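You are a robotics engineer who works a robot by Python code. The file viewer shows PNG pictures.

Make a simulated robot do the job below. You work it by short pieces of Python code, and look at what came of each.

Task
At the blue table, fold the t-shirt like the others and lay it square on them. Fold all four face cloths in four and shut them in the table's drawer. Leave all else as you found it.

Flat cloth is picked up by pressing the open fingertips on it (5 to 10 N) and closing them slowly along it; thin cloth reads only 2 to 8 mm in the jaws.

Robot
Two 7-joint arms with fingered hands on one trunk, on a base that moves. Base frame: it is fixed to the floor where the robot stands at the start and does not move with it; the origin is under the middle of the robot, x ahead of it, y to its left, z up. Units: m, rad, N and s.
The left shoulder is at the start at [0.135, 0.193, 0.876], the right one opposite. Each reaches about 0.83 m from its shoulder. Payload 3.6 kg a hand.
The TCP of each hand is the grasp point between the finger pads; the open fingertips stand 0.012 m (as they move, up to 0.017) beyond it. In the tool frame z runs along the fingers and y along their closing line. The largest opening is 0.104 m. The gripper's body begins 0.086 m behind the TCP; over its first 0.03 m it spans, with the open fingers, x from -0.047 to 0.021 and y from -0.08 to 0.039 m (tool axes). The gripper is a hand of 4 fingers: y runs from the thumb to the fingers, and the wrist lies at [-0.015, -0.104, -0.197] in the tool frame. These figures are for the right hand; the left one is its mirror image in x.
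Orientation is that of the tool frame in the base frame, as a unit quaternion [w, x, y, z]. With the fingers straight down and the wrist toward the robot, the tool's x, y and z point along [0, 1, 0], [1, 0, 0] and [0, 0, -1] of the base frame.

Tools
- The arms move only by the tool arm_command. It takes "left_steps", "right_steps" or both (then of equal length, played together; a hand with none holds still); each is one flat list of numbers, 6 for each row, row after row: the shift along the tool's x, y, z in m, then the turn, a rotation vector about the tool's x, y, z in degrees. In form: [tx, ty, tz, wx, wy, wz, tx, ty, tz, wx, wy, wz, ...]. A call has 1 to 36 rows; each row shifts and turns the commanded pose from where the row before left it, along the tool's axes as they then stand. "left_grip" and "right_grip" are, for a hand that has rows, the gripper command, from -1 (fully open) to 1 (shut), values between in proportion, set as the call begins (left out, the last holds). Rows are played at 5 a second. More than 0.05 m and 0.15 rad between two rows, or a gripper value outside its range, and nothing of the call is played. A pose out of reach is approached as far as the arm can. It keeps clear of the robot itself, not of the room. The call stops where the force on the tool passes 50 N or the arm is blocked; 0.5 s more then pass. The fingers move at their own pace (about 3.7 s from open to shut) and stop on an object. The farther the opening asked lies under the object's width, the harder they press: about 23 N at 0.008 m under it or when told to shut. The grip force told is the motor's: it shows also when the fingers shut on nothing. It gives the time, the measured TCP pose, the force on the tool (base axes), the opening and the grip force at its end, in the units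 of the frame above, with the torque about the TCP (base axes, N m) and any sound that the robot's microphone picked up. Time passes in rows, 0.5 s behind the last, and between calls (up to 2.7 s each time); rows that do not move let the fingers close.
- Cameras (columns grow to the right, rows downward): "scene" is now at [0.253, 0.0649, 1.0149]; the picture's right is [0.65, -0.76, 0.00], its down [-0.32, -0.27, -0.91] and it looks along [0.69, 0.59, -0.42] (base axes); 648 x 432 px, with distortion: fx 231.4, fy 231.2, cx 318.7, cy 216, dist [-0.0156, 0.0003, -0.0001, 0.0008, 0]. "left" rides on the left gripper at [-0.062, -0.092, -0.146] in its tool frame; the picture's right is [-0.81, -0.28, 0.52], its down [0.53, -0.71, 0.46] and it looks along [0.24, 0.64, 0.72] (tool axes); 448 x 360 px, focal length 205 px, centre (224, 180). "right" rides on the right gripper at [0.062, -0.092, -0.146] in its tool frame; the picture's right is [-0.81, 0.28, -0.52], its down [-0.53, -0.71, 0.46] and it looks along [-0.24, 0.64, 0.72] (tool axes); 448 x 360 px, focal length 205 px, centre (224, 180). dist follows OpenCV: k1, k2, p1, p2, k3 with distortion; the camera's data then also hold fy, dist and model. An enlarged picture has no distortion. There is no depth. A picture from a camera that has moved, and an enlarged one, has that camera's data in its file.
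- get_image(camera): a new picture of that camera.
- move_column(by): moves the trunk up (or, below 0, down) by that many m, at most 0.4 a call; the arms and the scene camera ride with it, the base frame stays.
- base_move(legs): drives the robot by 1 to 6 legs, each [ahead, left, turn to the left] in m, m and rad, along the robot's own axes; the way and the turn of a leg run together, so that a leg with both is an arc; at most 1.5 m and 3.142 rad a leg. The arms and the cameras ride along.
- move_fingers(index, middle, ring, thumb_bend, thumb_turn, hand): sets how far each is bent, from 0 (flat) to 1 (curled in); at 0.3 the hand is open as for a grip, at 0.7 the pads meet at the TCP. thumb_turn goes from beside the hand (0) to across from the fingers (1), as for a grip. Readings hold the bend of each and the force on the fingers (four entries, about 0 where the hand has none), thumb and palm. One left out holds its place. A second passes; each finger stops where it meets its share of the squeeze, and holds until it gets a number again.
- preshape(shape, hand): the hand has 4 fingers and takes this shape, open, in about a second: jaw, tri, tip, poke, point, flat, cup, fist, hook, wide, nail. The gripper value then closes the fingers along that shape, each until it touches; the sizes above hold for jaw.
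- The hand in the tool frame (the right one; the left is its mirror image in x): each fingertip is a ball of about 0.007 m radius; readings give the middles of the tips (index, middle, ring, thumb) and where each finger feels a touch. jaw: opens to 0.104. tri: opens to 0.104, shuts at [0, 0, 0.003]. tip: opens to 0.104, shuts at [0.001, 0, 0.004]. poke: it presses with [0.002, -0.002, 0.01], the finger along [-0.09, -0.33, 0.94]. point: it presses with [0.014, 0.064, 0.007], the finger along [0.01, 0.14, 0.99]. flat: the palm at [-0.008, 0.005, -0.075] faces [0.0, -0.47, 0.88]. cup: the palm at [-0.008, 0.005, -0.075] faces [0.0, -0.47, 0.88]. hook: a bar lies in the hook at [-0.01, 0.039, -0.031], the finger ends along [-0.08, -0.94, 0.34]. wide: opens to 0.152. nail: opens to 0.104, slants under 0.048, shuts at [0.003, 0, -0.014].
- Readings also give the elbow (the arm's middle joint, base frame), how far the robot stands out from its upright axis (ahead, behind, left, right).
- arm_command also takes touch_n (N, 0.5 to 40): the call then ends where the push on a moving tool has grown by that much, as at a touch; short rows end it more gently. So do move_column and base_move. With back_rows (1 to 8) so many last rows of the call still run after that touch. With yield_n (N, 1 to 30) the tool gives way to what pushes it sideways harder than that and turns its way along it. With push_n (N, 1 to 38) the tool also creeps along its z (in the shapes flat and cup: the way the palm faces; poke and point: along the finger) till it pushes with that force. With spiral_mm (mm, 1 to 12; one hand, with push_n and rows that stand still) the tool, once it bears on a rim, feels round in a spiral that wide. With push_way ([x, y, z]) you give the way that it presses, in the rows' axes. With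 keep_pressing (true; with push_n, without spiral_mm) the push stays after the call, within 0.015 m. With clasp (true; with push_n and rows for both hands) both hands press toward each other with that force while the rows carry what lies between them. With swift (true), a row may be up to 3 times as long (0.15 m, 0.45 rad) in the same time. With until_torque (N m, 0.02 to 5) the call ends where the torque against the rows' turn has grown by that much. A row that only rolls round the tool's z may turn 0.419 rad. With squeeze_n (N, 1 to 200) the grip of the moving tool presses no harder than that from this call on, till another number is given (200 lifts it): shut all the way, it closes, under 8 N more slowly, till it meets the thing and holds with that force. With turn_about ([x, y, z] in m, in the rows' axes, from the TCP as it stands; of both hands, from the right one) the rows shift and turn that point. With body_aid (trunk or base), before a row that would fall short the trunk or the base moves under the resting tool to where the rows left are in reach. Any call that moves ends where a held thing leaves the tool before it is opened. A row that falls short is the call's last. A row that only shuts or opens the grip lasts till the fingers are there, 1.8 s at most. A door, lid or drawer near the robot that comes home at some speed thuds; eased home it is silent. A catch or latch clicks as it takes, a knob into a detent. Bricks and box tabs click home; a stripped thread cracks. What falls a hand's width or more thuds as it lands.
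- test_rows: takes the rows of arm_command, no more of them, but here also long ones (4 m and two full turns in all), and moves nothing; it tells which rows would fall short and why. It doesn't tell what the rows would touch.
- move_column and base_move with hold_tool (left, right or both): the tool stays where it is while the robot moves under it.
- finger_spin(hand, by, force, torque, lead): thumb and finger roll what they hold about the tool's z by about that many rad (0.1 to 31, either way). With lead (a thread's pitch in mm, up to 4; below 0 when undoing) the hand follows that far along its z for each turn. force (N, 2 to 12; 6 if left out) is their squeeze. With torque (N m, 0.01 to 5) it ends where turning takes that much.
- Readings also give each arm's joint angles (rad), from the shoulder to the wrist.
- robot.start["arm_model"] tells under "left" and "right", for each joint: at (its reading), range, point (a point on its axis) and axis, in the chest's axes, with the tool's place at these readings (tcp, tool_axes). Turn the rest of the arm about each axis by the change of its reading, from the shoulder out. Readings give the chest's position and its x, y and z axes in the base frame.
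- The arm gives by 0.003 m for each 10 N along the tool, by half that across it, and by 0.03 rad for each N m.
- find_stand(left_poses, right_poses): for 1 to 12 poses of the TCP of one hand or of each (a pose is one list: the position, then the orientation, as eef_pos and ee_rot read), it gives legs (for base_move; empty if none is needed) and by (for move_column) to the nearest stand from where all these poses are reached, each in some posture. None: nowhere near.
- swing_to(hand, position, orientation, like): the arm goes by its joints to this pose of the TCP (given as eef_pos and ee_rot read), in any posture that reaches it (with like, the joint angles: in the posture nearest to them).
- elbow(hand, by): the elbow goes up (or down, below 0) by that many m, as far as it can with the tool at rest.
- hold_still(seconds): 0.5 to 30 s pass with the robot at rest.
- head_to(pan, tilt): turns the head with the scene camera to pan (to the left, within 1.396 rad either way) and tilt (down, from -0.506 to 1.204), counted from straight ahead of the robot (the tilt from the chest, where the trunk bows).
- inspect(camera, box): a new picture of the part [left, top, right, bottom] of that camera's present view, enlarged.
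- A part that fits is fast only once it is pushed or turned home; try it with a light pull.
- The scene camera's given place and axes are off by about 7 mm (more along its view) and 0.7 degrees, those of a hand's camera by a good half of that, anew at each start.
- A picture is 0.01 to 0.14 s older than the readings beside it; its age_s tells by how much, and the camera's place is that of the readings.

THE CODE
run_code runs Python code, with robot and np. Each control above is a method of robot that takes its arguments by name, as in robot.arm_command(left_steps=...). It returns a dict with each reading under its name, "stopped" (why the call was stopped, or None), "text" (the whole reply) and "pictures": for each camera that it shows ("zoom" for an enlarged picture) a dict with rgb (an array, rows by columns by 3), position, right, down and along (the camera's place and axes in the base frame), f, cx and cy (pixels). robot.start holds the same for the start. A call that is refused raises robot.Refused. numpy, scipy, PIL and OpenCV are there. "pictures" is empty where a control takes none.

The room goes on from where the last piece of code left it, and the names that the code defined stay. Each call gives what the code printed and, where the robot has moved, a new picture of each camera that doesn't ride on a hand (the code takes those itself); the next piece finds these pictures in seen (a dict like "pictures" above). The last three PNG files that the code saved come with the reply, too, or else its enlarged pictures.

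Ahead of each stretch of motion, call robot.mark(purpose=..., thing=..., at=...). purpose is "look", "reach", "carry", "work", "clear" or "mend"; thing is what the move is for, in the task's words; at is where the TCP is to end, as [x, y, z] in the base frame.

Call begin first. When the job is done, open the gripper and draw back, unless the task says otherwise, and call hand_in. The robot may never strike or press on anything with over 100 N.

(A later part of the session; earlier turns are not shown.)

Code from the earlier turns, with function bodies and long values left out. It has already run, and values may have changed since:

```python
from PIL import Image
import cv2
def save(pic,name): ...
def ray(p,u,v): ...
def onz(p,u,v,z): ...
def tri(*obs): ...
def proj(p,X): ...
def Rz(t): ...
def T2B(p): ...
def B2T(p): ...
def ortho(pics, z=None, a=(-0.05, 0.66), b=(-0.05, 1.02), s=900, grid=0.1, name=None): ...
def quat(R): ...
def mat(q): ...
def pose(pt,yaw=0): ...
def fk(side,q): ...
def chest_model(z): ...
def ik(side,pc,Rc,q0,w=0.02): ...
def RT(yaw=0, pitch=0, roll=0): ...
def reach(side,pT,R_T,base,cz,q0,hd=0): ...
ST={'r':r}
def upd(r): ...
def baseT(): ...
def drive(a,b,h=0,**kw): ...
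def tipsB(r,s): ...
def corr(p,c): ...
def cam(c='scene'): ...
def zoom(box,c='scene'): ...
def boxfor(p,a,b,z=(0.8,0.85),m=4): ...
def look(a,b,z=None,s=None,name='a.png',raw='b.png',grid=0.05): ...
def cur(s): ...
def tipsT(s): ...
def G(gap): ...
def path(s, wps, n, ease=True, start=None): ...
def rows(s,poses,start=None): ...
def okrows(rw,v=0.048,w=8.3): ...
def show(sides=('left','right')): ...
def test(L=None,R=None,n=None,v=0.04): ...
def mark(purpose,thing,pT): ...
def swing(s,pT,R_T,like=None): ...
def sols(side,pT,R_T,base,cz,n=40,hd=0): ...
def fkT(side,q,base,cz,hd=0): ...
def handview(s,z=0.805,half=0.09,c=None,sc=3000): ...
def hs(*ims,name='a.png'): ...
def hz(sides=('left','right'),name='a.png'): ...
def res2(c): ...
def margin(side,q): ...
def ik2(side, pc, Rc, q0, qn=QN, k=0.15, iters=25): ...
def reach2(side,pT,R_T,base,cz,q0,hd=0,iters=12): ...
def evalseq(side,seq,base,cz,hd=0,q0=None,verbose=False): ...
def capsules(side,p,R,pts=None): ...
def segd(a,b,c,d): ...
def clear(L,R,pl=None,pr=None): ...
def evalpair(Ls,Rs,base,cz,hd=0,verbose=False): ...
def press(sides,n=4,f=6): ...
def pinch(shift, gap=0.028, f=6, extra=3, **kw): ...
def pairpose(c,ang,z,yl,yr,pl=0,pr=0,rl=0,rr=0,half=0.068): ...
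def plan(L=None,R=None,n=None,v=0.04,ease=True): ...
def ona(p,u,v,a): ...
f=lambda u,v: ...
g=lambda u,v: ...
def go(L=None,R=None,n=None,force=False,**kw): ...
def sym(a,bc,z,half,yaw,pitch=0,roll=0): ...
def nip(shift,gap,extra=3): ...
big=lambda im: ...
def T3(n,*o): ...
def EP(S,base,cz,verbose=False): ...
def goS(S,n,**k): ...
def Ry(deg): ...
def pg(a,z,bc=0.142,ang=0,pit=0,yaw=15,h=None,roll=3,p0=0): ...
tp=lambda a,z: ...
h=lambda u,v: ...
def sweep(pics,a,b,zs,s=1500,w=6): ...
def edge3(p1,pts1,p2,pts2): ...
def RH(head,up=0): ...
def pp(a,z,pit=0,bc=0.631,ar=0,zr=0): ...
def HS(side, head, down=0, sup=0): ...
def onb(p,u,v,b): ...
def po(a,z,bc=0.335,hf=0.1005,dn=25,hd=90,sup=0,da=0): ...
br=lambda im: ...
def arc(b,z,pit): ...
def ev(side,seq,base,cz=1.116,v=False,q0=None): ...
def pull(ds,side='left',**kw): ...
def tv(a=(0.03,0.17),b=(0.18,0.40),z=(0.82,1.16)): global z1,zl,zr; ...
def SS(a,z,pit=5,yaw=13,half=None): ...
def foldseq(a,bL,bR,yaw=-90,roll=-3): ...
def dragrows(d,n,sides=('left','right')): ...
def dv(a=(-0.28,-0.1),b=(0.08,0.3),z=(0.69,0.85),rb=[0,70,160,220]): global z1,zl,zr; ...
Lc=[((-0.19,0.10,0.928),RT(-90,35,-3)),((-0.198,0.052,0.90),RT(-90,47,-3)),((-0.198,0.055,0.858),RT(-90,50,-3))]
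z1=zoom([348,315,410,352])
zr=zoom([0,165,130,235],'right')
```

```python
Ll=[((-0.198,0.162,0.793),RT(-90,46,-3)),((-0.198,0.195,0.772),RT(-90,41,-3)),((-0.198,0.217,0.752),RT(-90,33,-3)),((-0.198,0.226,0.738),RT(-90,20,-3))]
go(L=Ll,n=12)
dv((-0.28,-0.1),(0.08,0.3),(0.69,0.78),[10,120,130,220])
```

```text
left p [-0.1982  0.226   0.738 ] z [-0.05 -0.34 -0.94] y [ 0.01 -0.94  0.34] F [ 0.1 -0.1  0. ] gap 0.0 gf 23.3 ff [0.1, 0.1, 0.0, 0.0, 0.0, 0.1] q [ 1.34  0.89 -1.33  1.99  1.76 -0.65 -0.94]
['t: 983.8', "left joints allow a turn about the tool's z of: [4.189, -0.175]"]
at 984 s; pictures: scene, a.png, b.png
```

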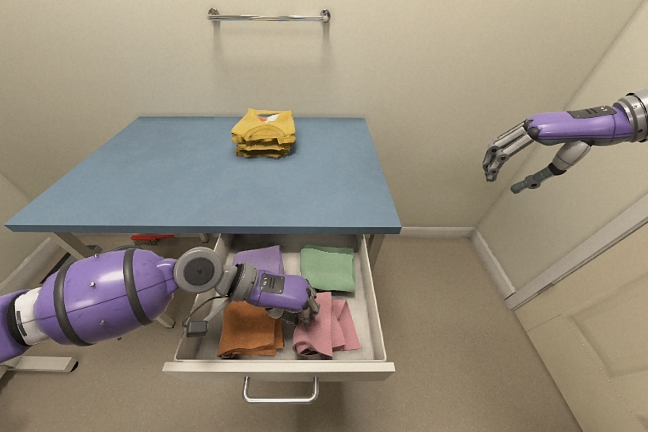

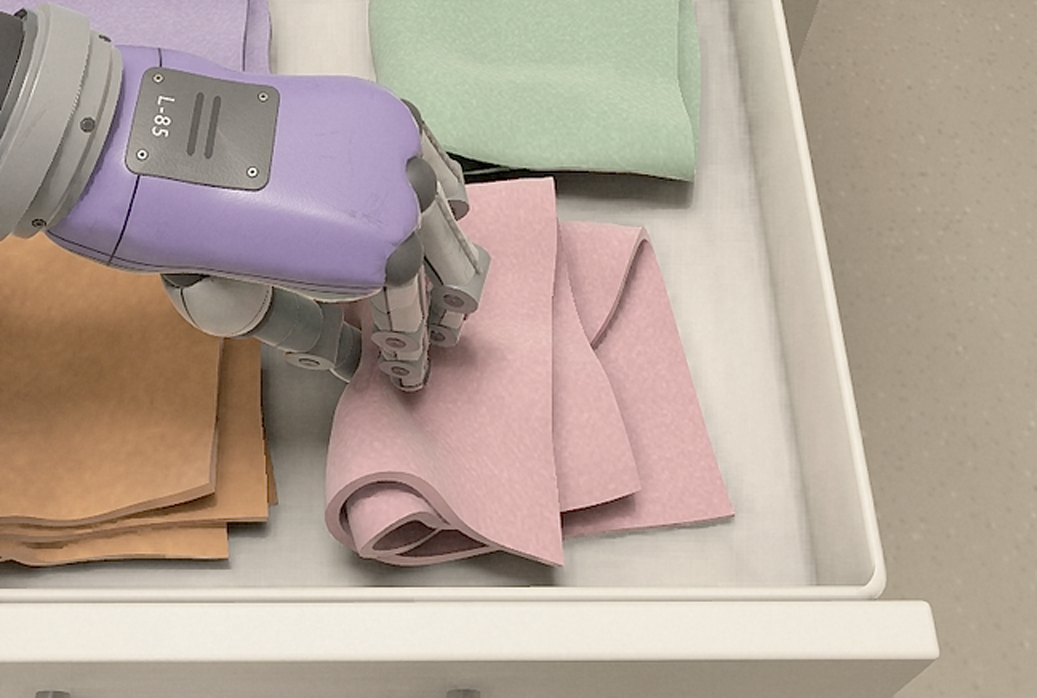

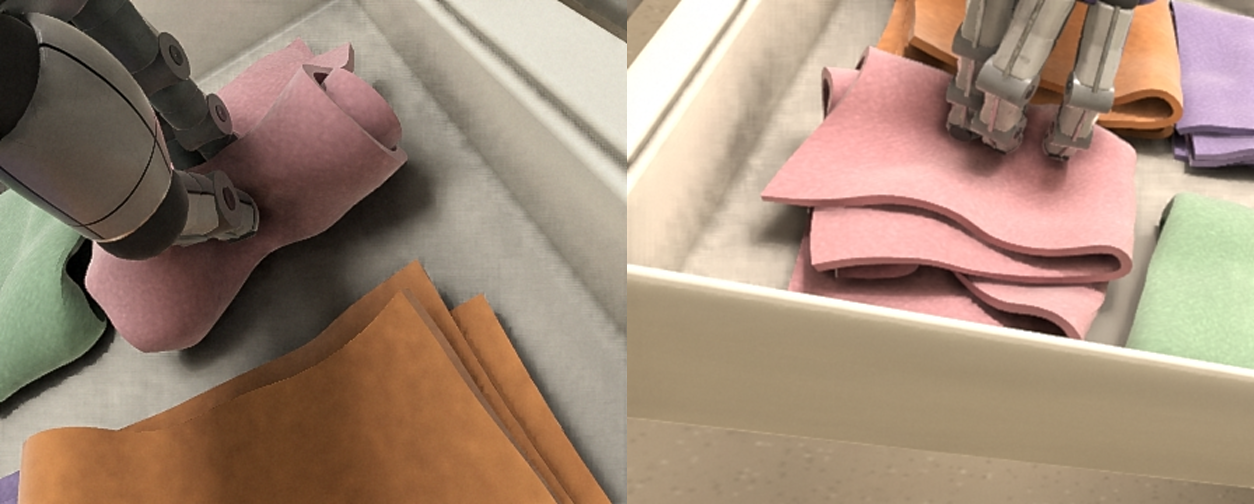

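```python
zr0=zoom([35,160,105,205],'right')
go(L=[((-0.198,0.217,0.738),RT(-90,6,-3)),((-0.198,0.204,0.733),RT(-90,-10,-3))],n=7)
dv((-0.28,-0.1),(0.08,0.3),(0.69,0.78),[10,120,130,220])
hs(cv2.resize(br(np.asarray(zr0['rgb'])),None,fx=1.5,fy=1.5,interpolation=cv2.INTER_CUBIC),cv2.resize(br(np.asarray(zoom([35,160,105,205],'right')['rgb'])),None,fx=1.5,fy=1.5,interpolation=cv2.INTER_CUBIC),name='c.png')
```

```text
left p [-0.1983  0.2034  0.7333] z [-0.05  0.17 -0.98] y [ 0.   -0.98 -0.17] F [0.5 0.4 0.1] gap 0.0 gf 22.8 ff [0.0, 0.0, 0.0, 0.0, 0.0, 0.1] q [ 1.64  0.58 -1.53  2.01  1.22 -1.08 -0.16]
['t: 985.5', "left joints allow a turn about the tool's z of: [3.142, -1.571]"]
at 986 s; pictures: scene, a.png, b.png, c.png
```

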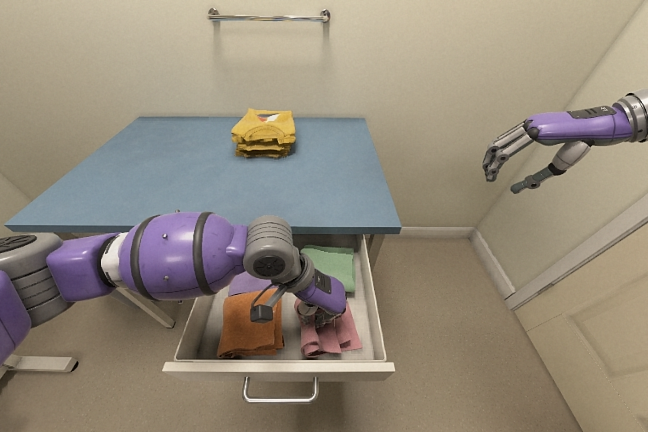

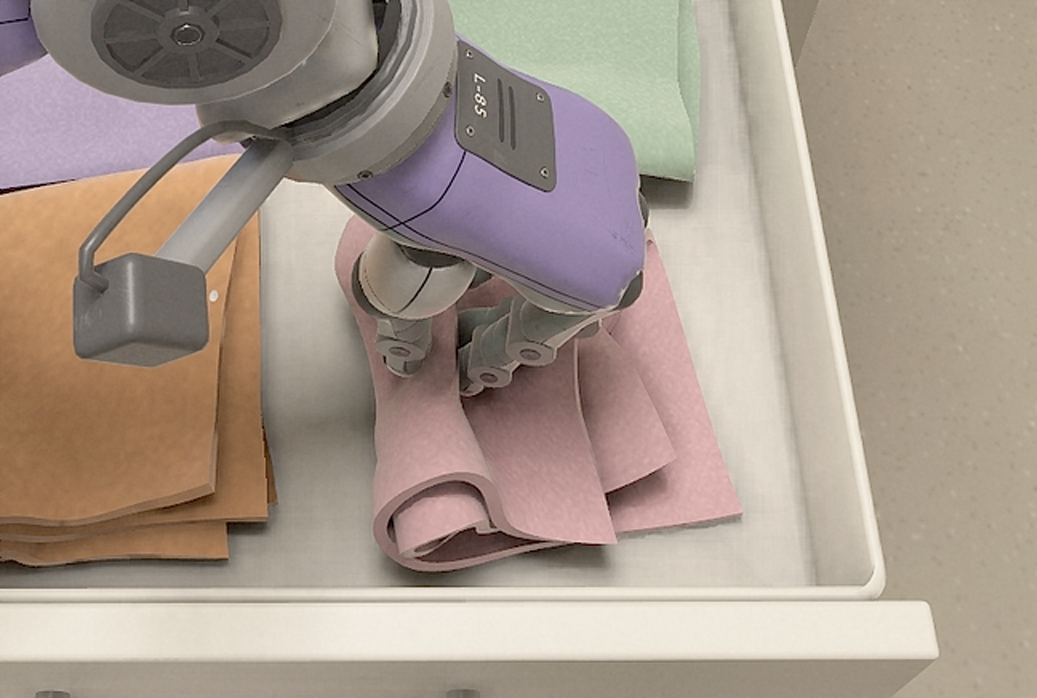

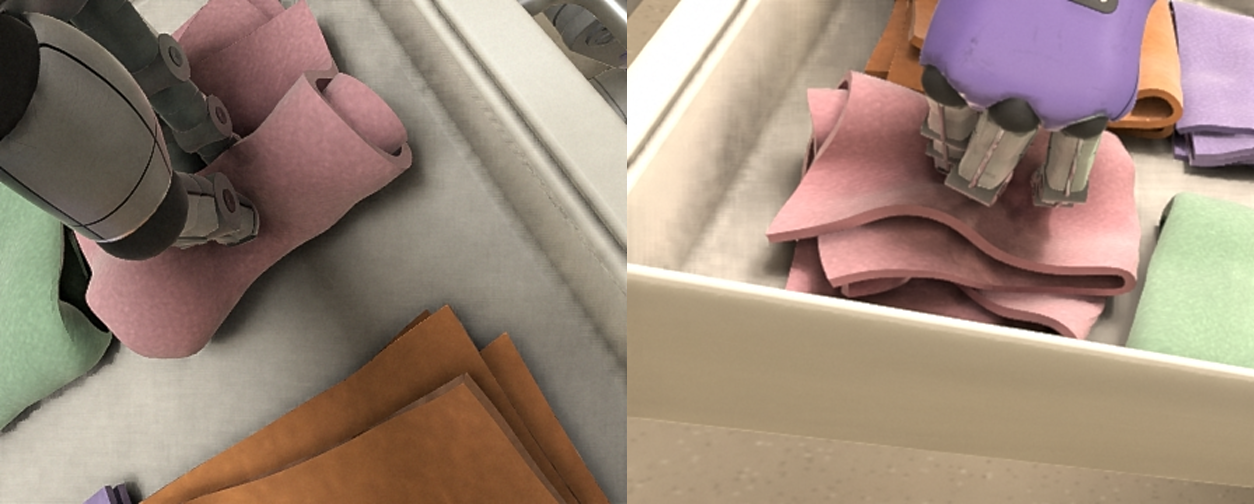

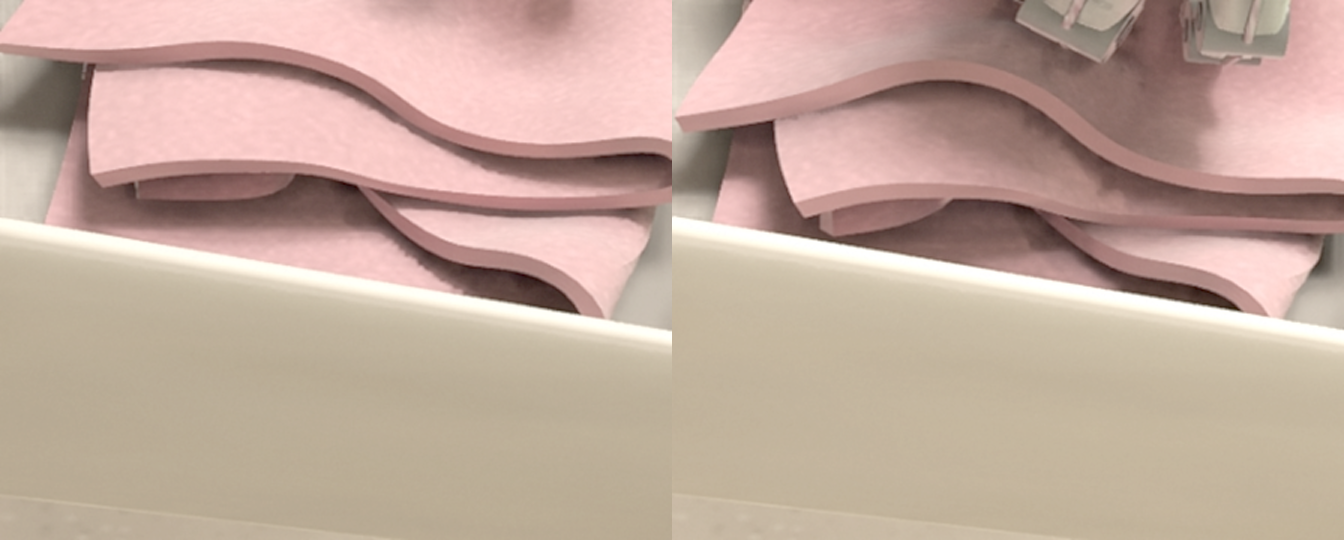

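```python
mark('clear','pink face cloth',(-0.2,0.29,0.85))
Lw=[((-0.198,0.223,0.73),RT(-90,-2,-3),7),((-0.198,0.23,0.745),RT(-90,0,-3),9),((-0.198,0.238,0.795),RT(-88,3,-3),11.5),((-0.2,0.30,0.85),RT(-76,12,-3),15)]
go(L=Lw,n=15,lg=G(0.044),ease=False)
look((-0.30,0.0),(0.07,0.30),z=0.705);hs(big(zoom([200,130,350,280],'left')['rgb']),big(zoom([10,120,130,220],'right')['rgb']),name='c.png')
```

```text
left p [-0.1999  0.3     0.8505] z [ 0.   -0.21 -0.98] y [ 0.24 -0.95  0.21] F [-0.1  0.2  0.1] gap 0.0439 gf 0.1 ff [0.0, 0.1, 0.0, 0.0, 0.1, 0.0] q [ 1.58  1.22 -1.26  2.35  1.6  -0.73 -0.36]
['t: 989.0', "left joints allow a turn about the tool's z of: [3.316, -0.349]"]
at 989 s; pictures: scene, a.png, b.png, c.png
```

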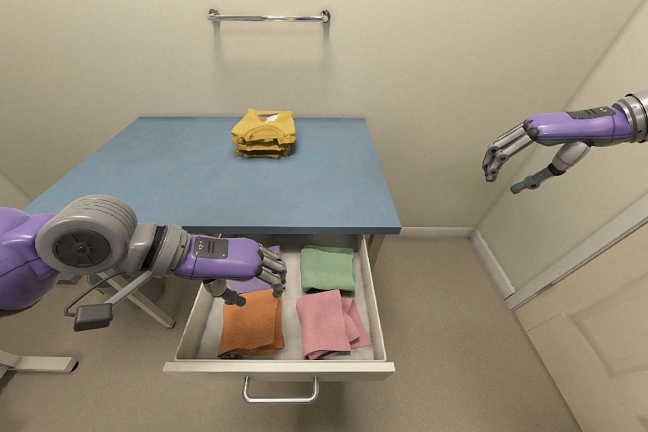

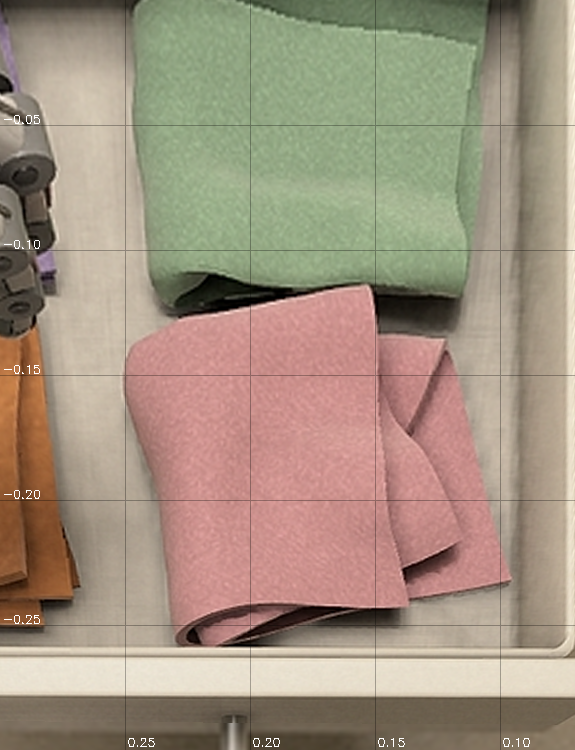

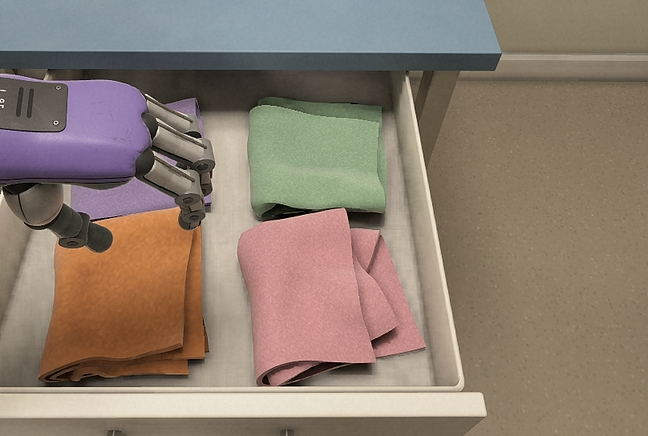

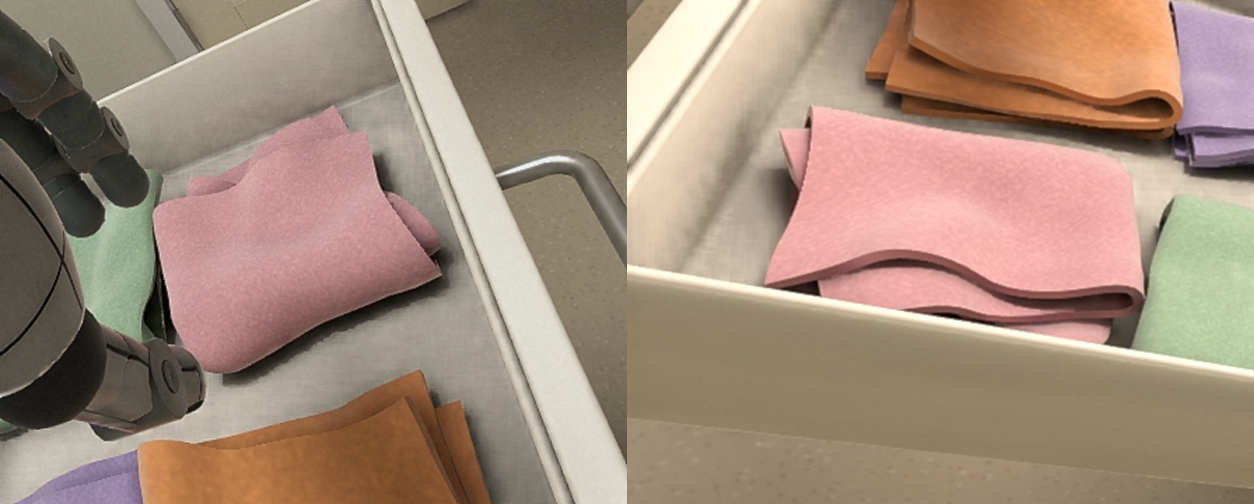

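```python
z1=zoom([292,283,378,365]);zr=zoom([20,145,125,215],'right');zl=zoom([235,150,330,260],'left')
Image.fromarray(cv2.resize(z1['rgb'],None,fx=1.6,fy=1.6,interpolation=cv2.INTER_CUBIC)).save('a.png')
hs(big(zl['rgb']),big(zr['rgb']),name='b.png')
```

```text
at 989 s; pictures: a.png, b.png
```

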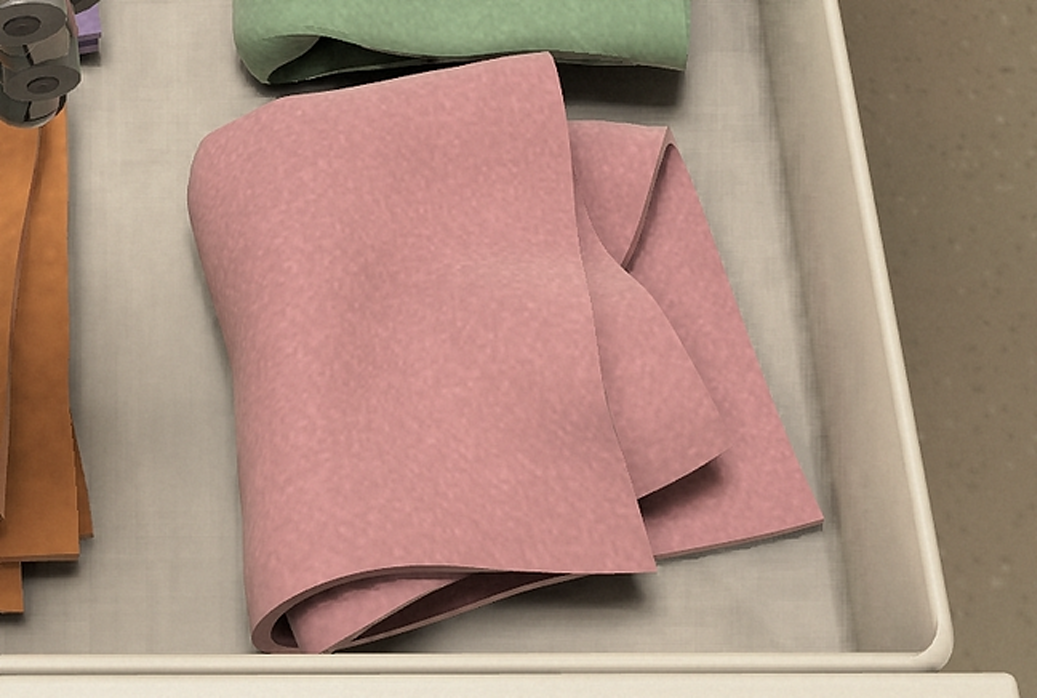

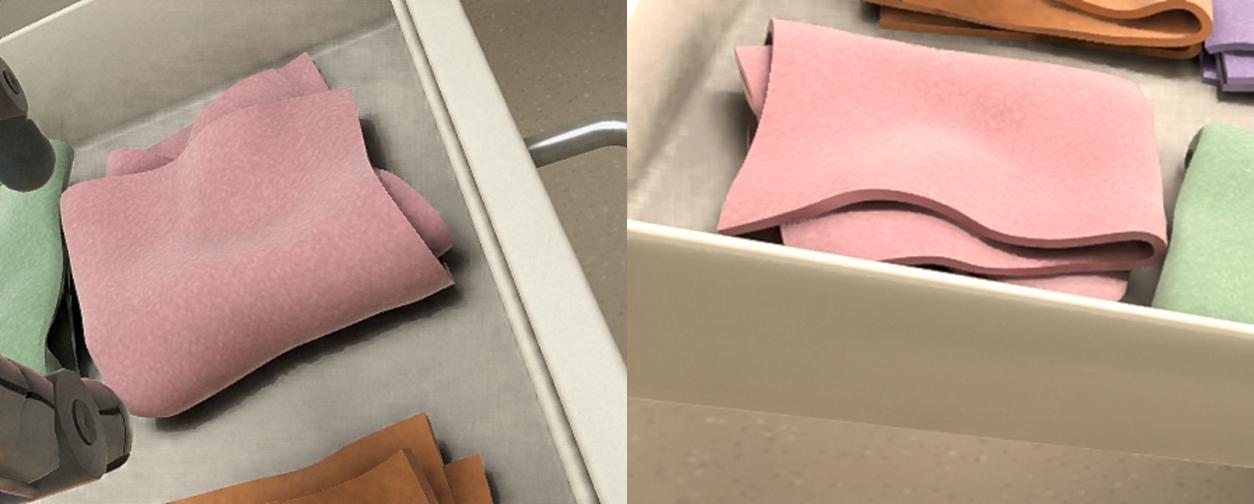

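```python
print('L1');edge3(z1,[h(556,70),h(570,140),h(578,220),h(590,310),h(605,400),h(630,480),h(654,570)],zr,[g(1160,240),g(1120,232),g(1060,238),g(1010,235),g(950,205),g(890,190),g(830,198),g(770,218),g(720,230)])
print('L2');edge3(z1,[h(585,215),h(610,258),h(645,293),h(680,350),h(710,400),h(727,448)],zl,[f(185,150),f(195,125),f(215,97),f(240,78),f(275,70),f(290,68)])
T3('L4 corner',(z1,*h(822,522)),(zl,*f(306,53)))
T3('L34 loop',(z1,*h(668,128)),(zl,*f(108,153)))
T3('L12 loop',(z1,*h(550,53)),(zl,*f(64,188)))
T3('fold near',(z1,*h(252,640)),(zl,*f(454,283)))
T3('fold far',(z1,*h(190,175)),(zl,*f(150,417)))
```

```text
L1
   [-0.131  0.153  0.729] [0.0001, 0.0001] 3
   [-0.15   0.151  0.727] [0.0001, 0.0001] 35
   [-0.168  0.15   0.721] [0.0, 0.0] 64
   [-0.193  0.149  0.729] [0.0001, 0.0001] 100
   [-0.213  0.148  0.729] [0.0001, 0.0001] 133
   [-0.229  0.142  0.722] [0.0, 0.0] 160
   [-0.245  0.137  0.712] [0.0001, 0.0001] 193
L2
   [-0.177  0.149  0.731] [0.0058, 0.0058] 0
   [-0.179  0.143  0.723] [0.0008, 0.0008] 0
   [-0.188  0.135  0.728] [0.0, 0.0] 45
   [-0.203  0.129  0.733] [0.0, 0.0] 97
   [-0.213  0.123  0.729] [0.0, 0.0] 133
   [-0.222  0.119  0.723] [0.0, 0.0] 164
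L4 corner [-0.232  0.095  0.705] [0.0008, 0.0008]
L34 loop [-0.143  0.124  0.719] [0.0001, 0.0001]
L12 loop [-0.133  0.156  0.739] [0.0009, 0.0009]
fold near [-0.259  0.229  0.713] [0.0004, 0.0004]
fold far [-0.155  0.249  0.716] [0.0009, 0.0009]
at 989 s; pictures: none, as the robot has not moved
```

```python
Rq=RT(-80,2,-1);yv=Rq[:,1].copy();yv[2]=0
fg=np.array([-0.194,0.142,0]);Pq=fg-0.0225*yv
mark('mend','pink face cloth',(Pq[0],Pq[1],0.715))
go(L=[((-0.198,0.19,0.80),RT(-79,5,-2)),((Pq[0],Pq[1],0.76),Rq)],n=8,lg=G(0.029))
hs(handview('left',z=0.722,half=0.08,c=(-0.19,0.17,0),sc=4000),big(zoom([130,130,350,330],'left')['rgb']),name='c.png');print(tipsT('left'))
```

```text
left p [-0.1988  0.1638  0.7599] z [-0.01 -0.04 -1.  ] y [ 0.17 -0.98  0.04] F [0.2 0.5 0.1] gap 0.0289 gf 0.0 ff [0.0, 0.0, 0.0, 0.0, 0.1, 0.1] q [ 1.58  0.62 -1.48  2.13  1.01 -0.92  0.1 ]
['t: 991.0', "left joints allow a turn about the tool's z of: [3.316, -1.396]"]
[[-0.2016  0.1423  0.7562]
 [-0.1845  0.145   0.7568]
 [-0.1683  0.1471  0.7601]
 [-0.203   0.1856  0.756 ]]
at 991 s; pictures: scene, c.png
```

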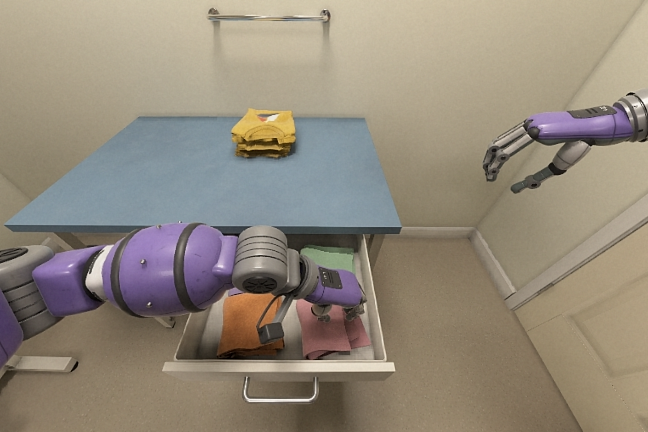

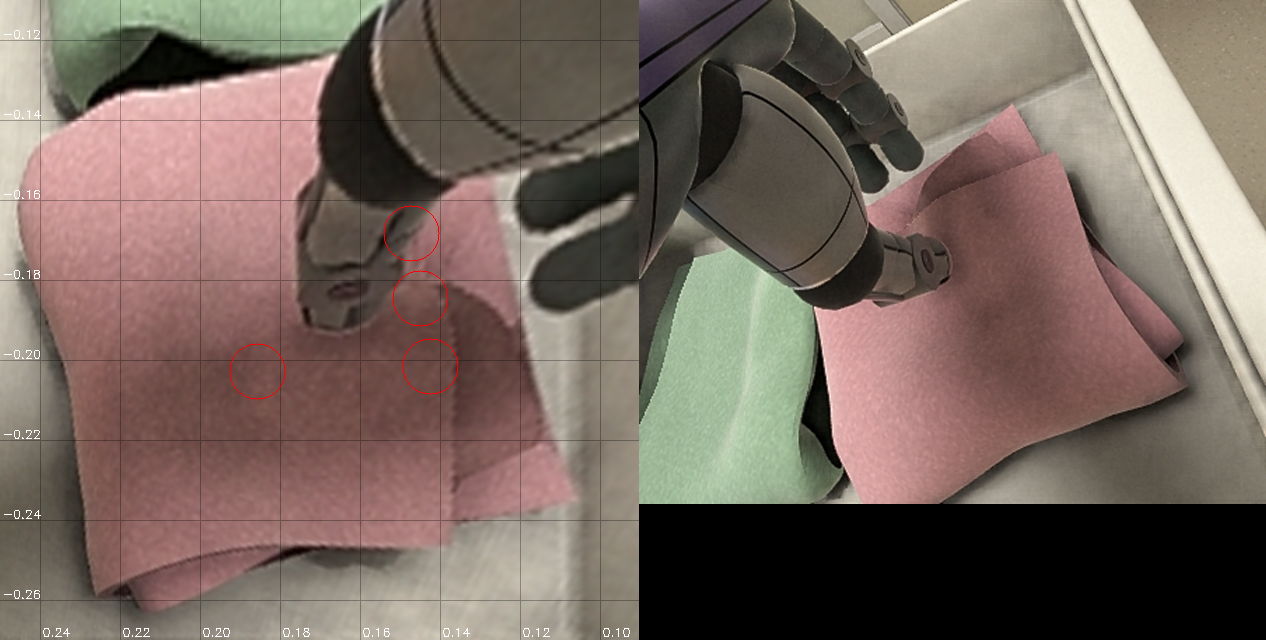

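```python
go(L=[((-0.198,0.160,0.722),Rq)],n=4,quiet=True)
press(['left'],5,5)
pinch({'left':0},0.029,5)
pc=cur('left')[0]
go(L=[((pc[0],pc[1]+0.006,0.762),RT(-80,6,-1))],n=5)
dv((-0.28,-0.1),(0.08,0.3),(0.69,0.78),[10,120,130,220])
```

```text
left p [-0.1985  0.1597  0.7189] z [-0.01 -0.03 -1.  ] y [ 0.17 -0.98  0.03] F [0.3 0.3 3.8] gap 0.0281 gf 0.0 ff [0.0, 0.0, 0.1, 0.0, 0.0, 0.1] q [ 1.51  0.59 -1.52  2.04  0.95 -0.86  0.06]
['t: 993.7', "left joints allow a turn about the tool's z of: [3.316, -2.269]"]
left p [-0.199   0.16    0.7181] z [-0.02 -0.03 -1.  ] y [ 0.17 -0.98  0.03] F [0.7 1.1 5.1] gap 0.0 gf 23.0 ff [0.0, 0.0, 0.0, 0.0, 0.1, 0.1] q [ 1.51  0.59 -1.52  2.03  0.96 -0.86  0.05]
['t: 997.3', "left joints allow a turn about the tool's z of: [3.316, -2.269]"]
left p [-0.1987  0.1661  0.7603] z [-0.   -0.1  -0.99] y [ 0.17 -0.98  0.1 ] F [0.3 0.3 0. ] gap 0.0 gf 23.0 ff [0.1, 0.0, 0.1, 0.0, 0.1, 0.0] q [ 1.54  0.66 -1.46  2.14  1.02 -0.84  0.05]
['t: 998.6', "left joints allow a turn about the tool's z of: [3.491, -1.571]"]
at 999 s; pictures: scene, a.png, b.png
```

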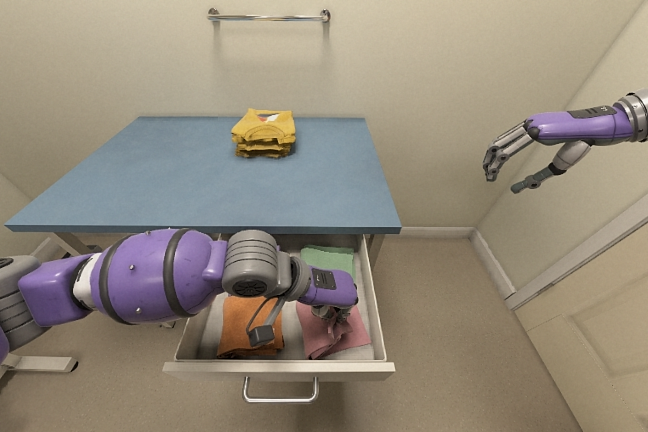

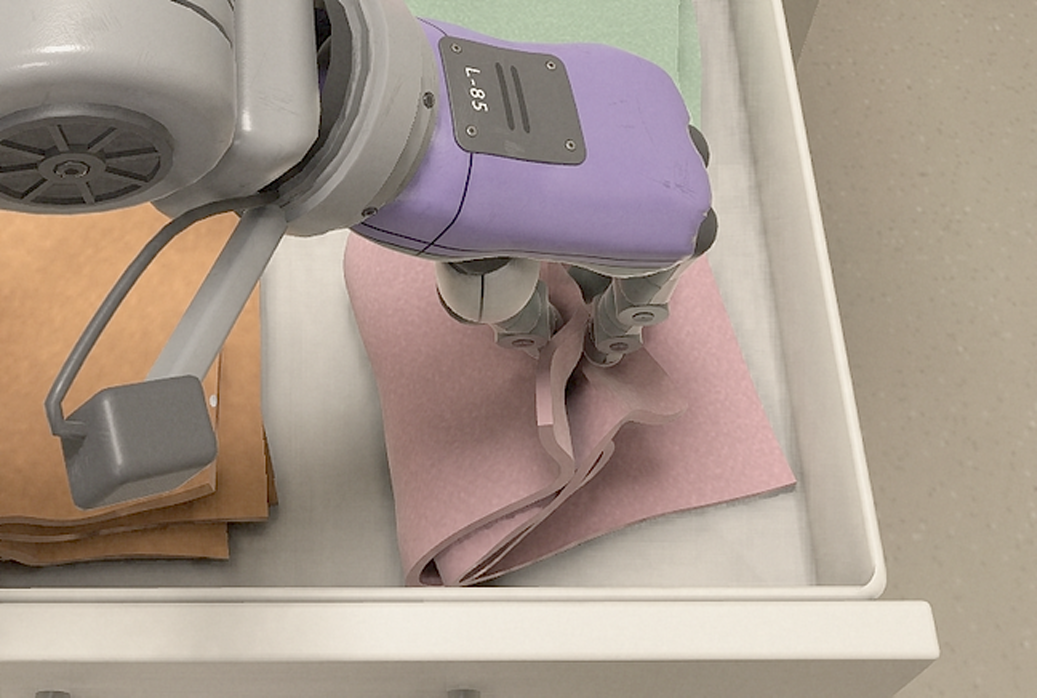

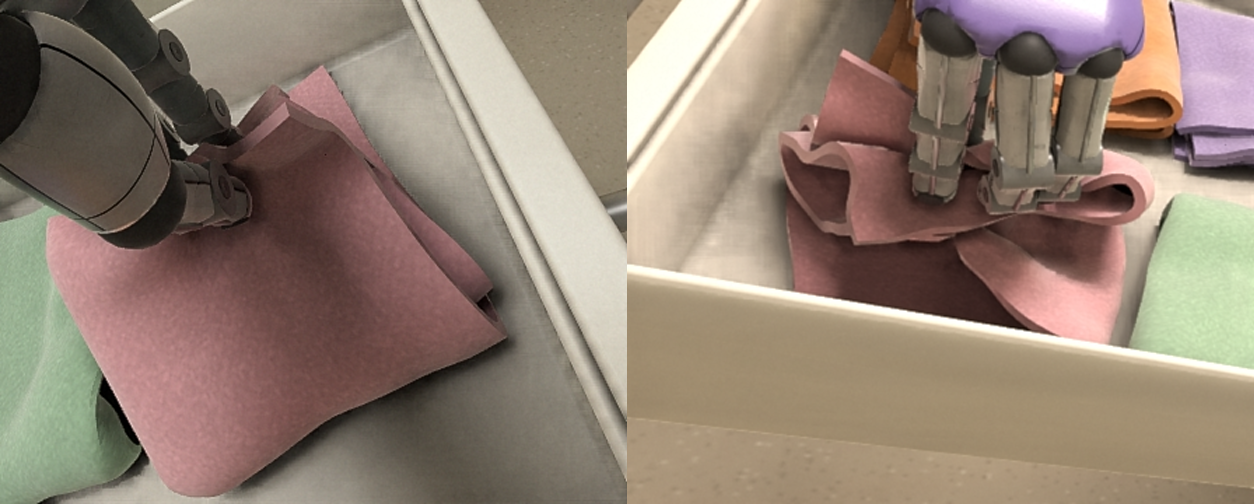

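```python
go(L=[((-0.197,0.146,0.755),RT(-80,6,-1)),((-0.196,0.136,0.744),RT(-80,4,-1)),((-0.196,0.136,0.729),RT(-80,0,-1))],n=7,touch_n=6)
dv((-0.28,-0.1),(0.08,0.3),(0.69,0.78),[10,120,130,220])
```

```text
left p [-0.1963  0.1354  0.7294] z [-0.01 -0.   -1.  ] y [ 0.17 -0.99  0.  ] F [0.6 0.3 0.5] gap 0.0 gf 23.0 ff [0.1, 0.1, 0.0, 0.1, 0.0, 0.1] q [ 1.53  0.49 -1.5   2.01  0.94 -0.95  0.11]
['t: 1001.2', "left joints allow a turn about the tool's z of: [3.316, -1.571]"]
at 1001 s; pictures: scene, a.png, b.png
```

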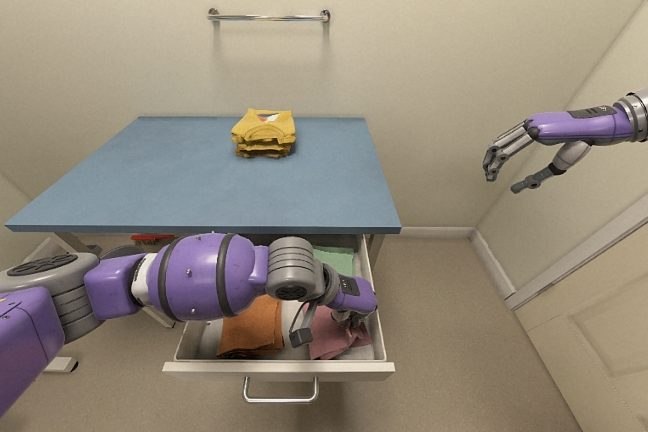

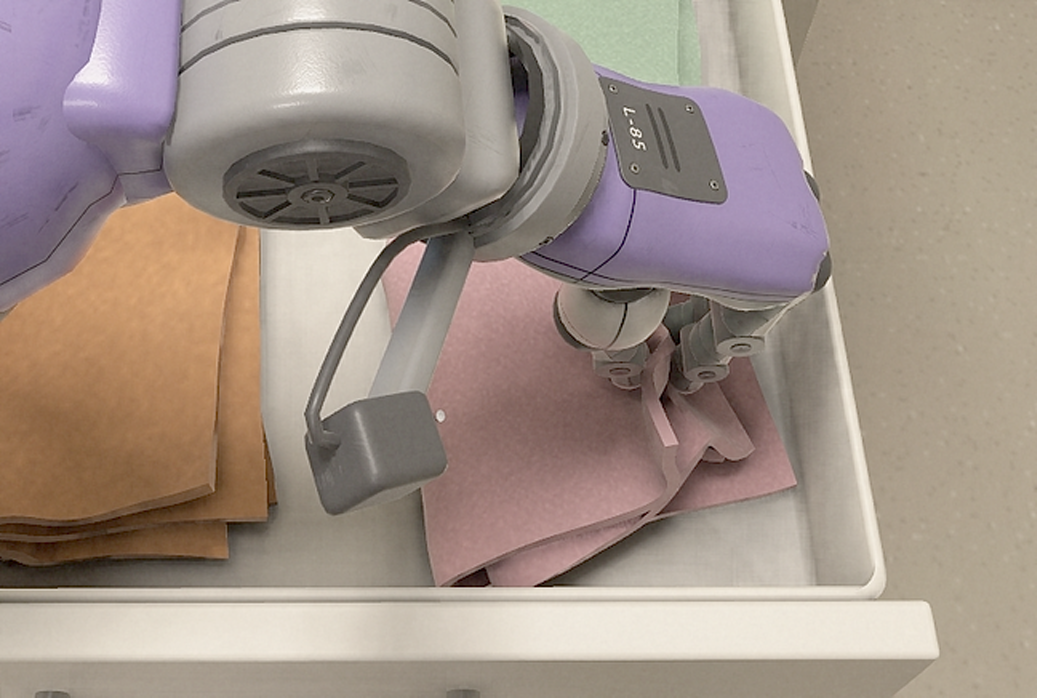

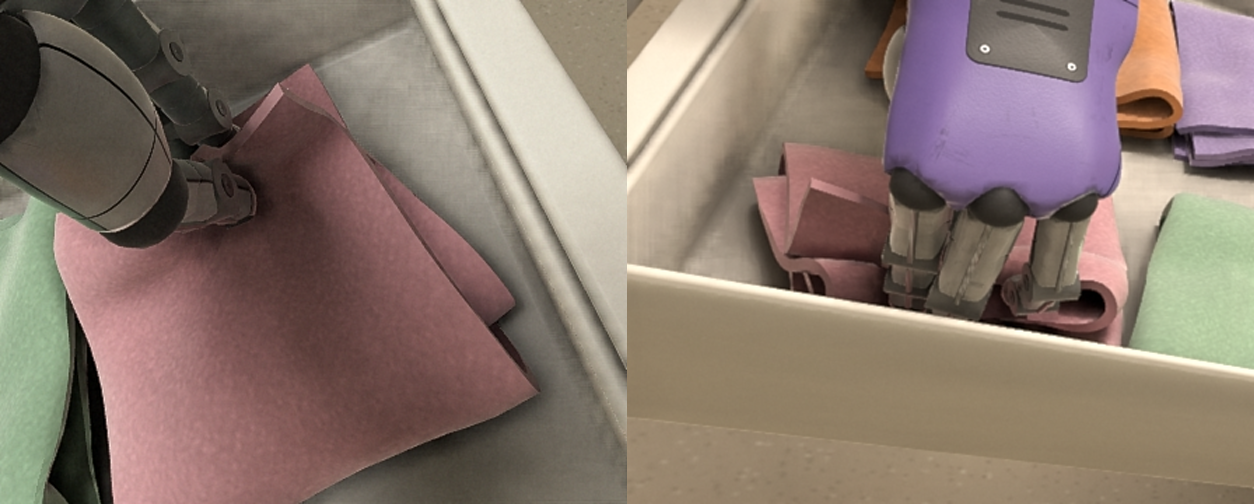

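```python
mark('clear','pink face cloth',(-0.2,0.29,0.85))
Lw=[((-0.197,0.143,0.73),RT(-80,2,-1),5),((-0.196,0.14,0.745),RT(-80,4,-1),7),((-0.195,0.132,0.775),RT(-80,6,-1),9.5),((-0.196,0.15,0.815),RT(-80,8,-1),12),((-0.2,0.29,0.855),RT(-76,12,-3),17)]
go(L=Lw,n=17,lg=G(0.022),ease=False)
look((-0.30,0.0),(0.07,0.30),z=0.705);hs(big(zoom([200,130,350,280],'left')['rgb']),big(zoom([10,120,130,220],'right')['rgb']),name='c.png')
```

```text
left p [-0.2001  0.291   0.8549] z [ 0.01 -0.22 -0.98] y [ 0.24 -0.95  0.21] F [0.  0.5 0.1] gap 0.0215 gf 0.2 ff [0.0, 0.1, 0.0, 0.0, 0.0, 0.1] q [ 1.61  1.2  -1.27  2.36  1.57 -0.74 -0.31]
['t: 1005.1', "left joints allow a turn about the tool's z of: [3.491, -0.349]"]
at 1005 s; pictures: scene, a.png, b.png, c.png
```

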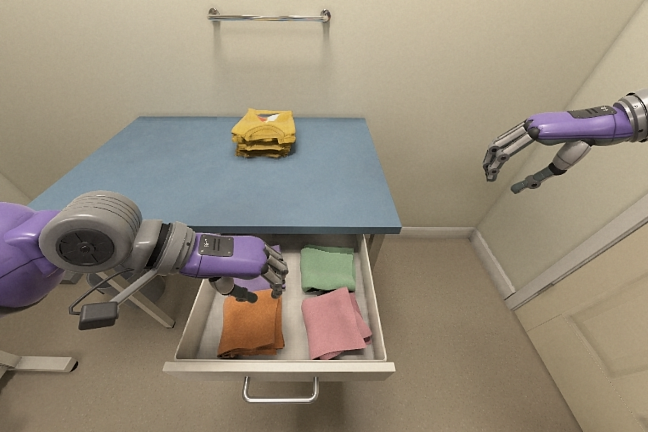

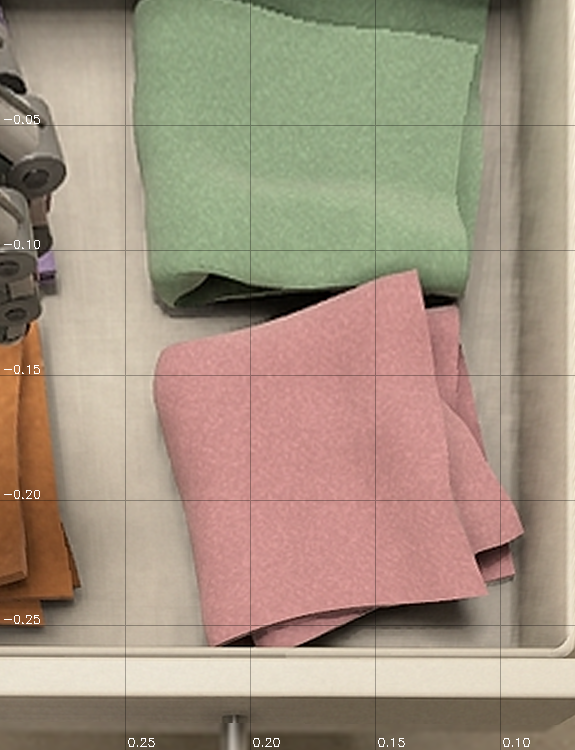

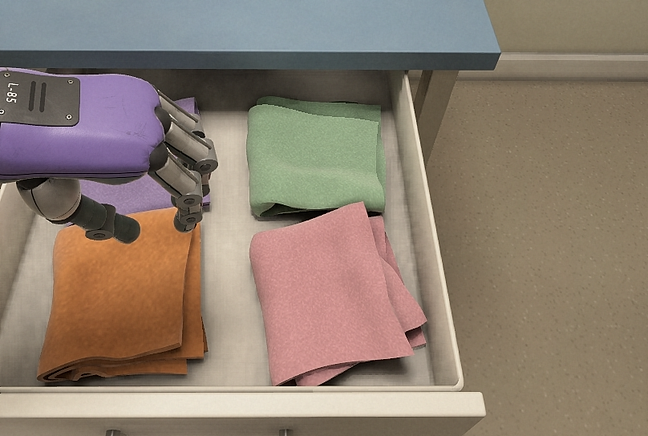

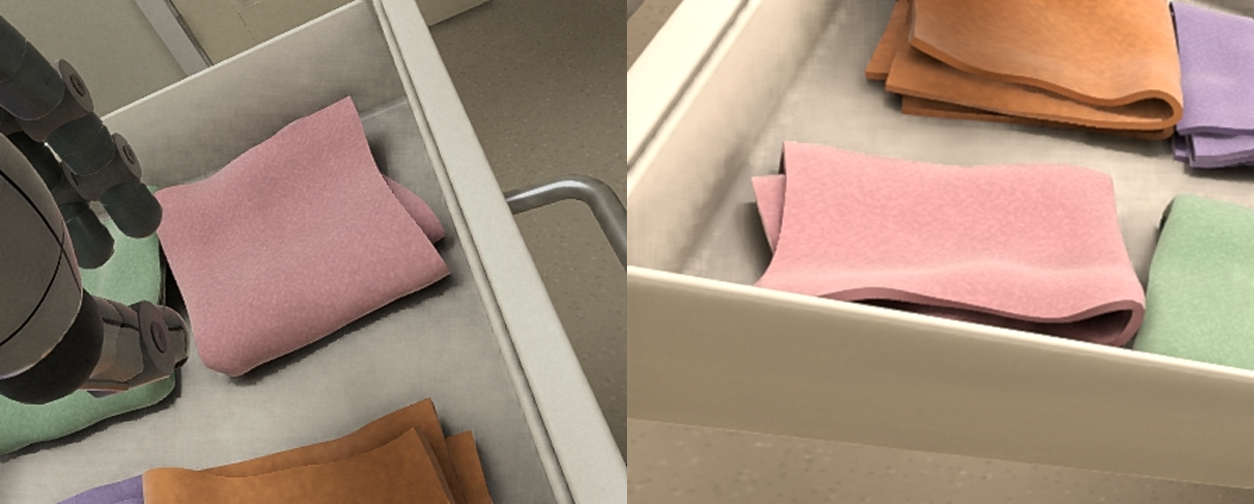

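```python
z1=zoom([295,280,380,365]);zr=zoom([20,150,125,215],'right');zl=zoom([235,150,335,260],'left')
Image.fromarray(cv2.resize(z1['rgb'],None,fx=1.6,fy=1.6,interpolation=cv2.INTER_CUBIC)).save('a.png')
hs(big(zl['rgb']),big(zr['rgb']),name='b.png')
```

```text
at 1005 s; pictures: a.png, b.png
```

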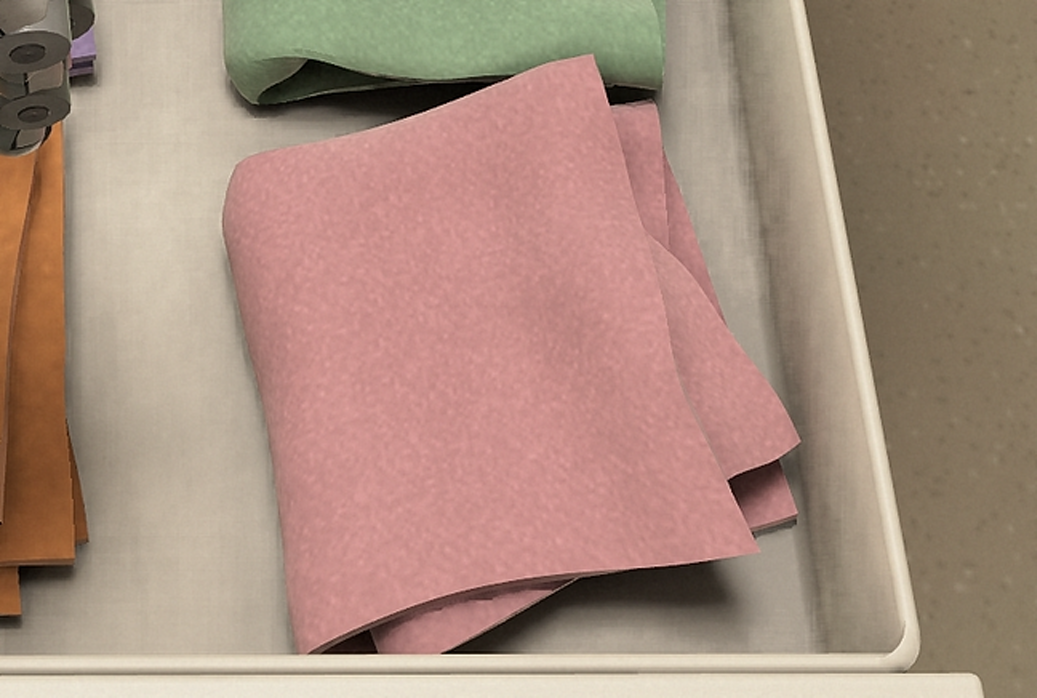

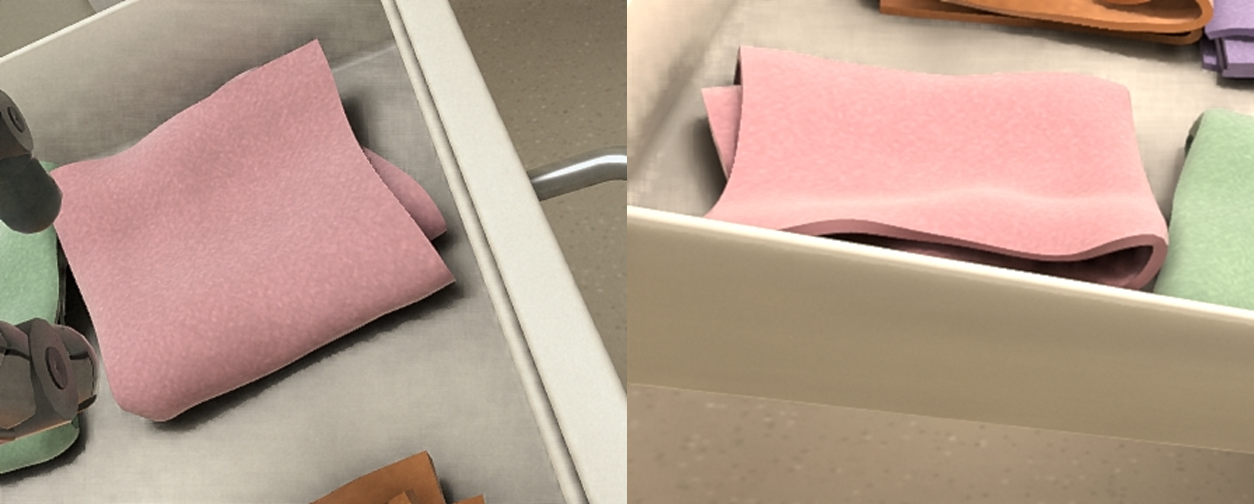

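```python
T3('L1 corner',(z1,*h(759,552)),(zl,*f(317,39)))
T3('L12 loop',(z1,*h(593,55)),(zl,*f(52,171)))
print('L1');edge3(z1,[h(600,80),h(622,150),h(650,240),h(668,320),h(685,400),h(720,470)],zr,[g(1160,238),g(1120,238),g(1060,246),g(1000,240),g(930,228),g(870,219),g(820,223),g(775,230)])
T3('fold near',(z1,*h(300,652)),(zl,*f(454,282)))
zh=zoom([225,360,335,415]);save(zh,'a.png')
cl=cam('left');save(cl,'b.png');print(baseT())
```

```text
L1 corner [-0.245  0.11   0.734] [0.0003, 0.0003]
L12 loop [-0.133  0.139  0.747] [0.0022, 0.0022]
L1
   [-0.133  0.137  0.739] [0.0, 0.0] 8
   [-0.151  0.132  0.735] [0.0001, 0.0001] 45
   [-0.174  0.127  0.734] [0.0001, 0.0001] 85
   [-0.195  0.125  0.736] [0.0, 0.0] 116
   [-0.213  0.123  0.735] [0.0, 0.0] 153
   [-0.228  0.117  0.733] [0.0, 0.0] 195
fold near [-0.261  0.216  0.711] [0.0009, 0.0009]
[-0.5644  0.2118  0.0014]
at 1005 s; pictures: a.png, b.png
```

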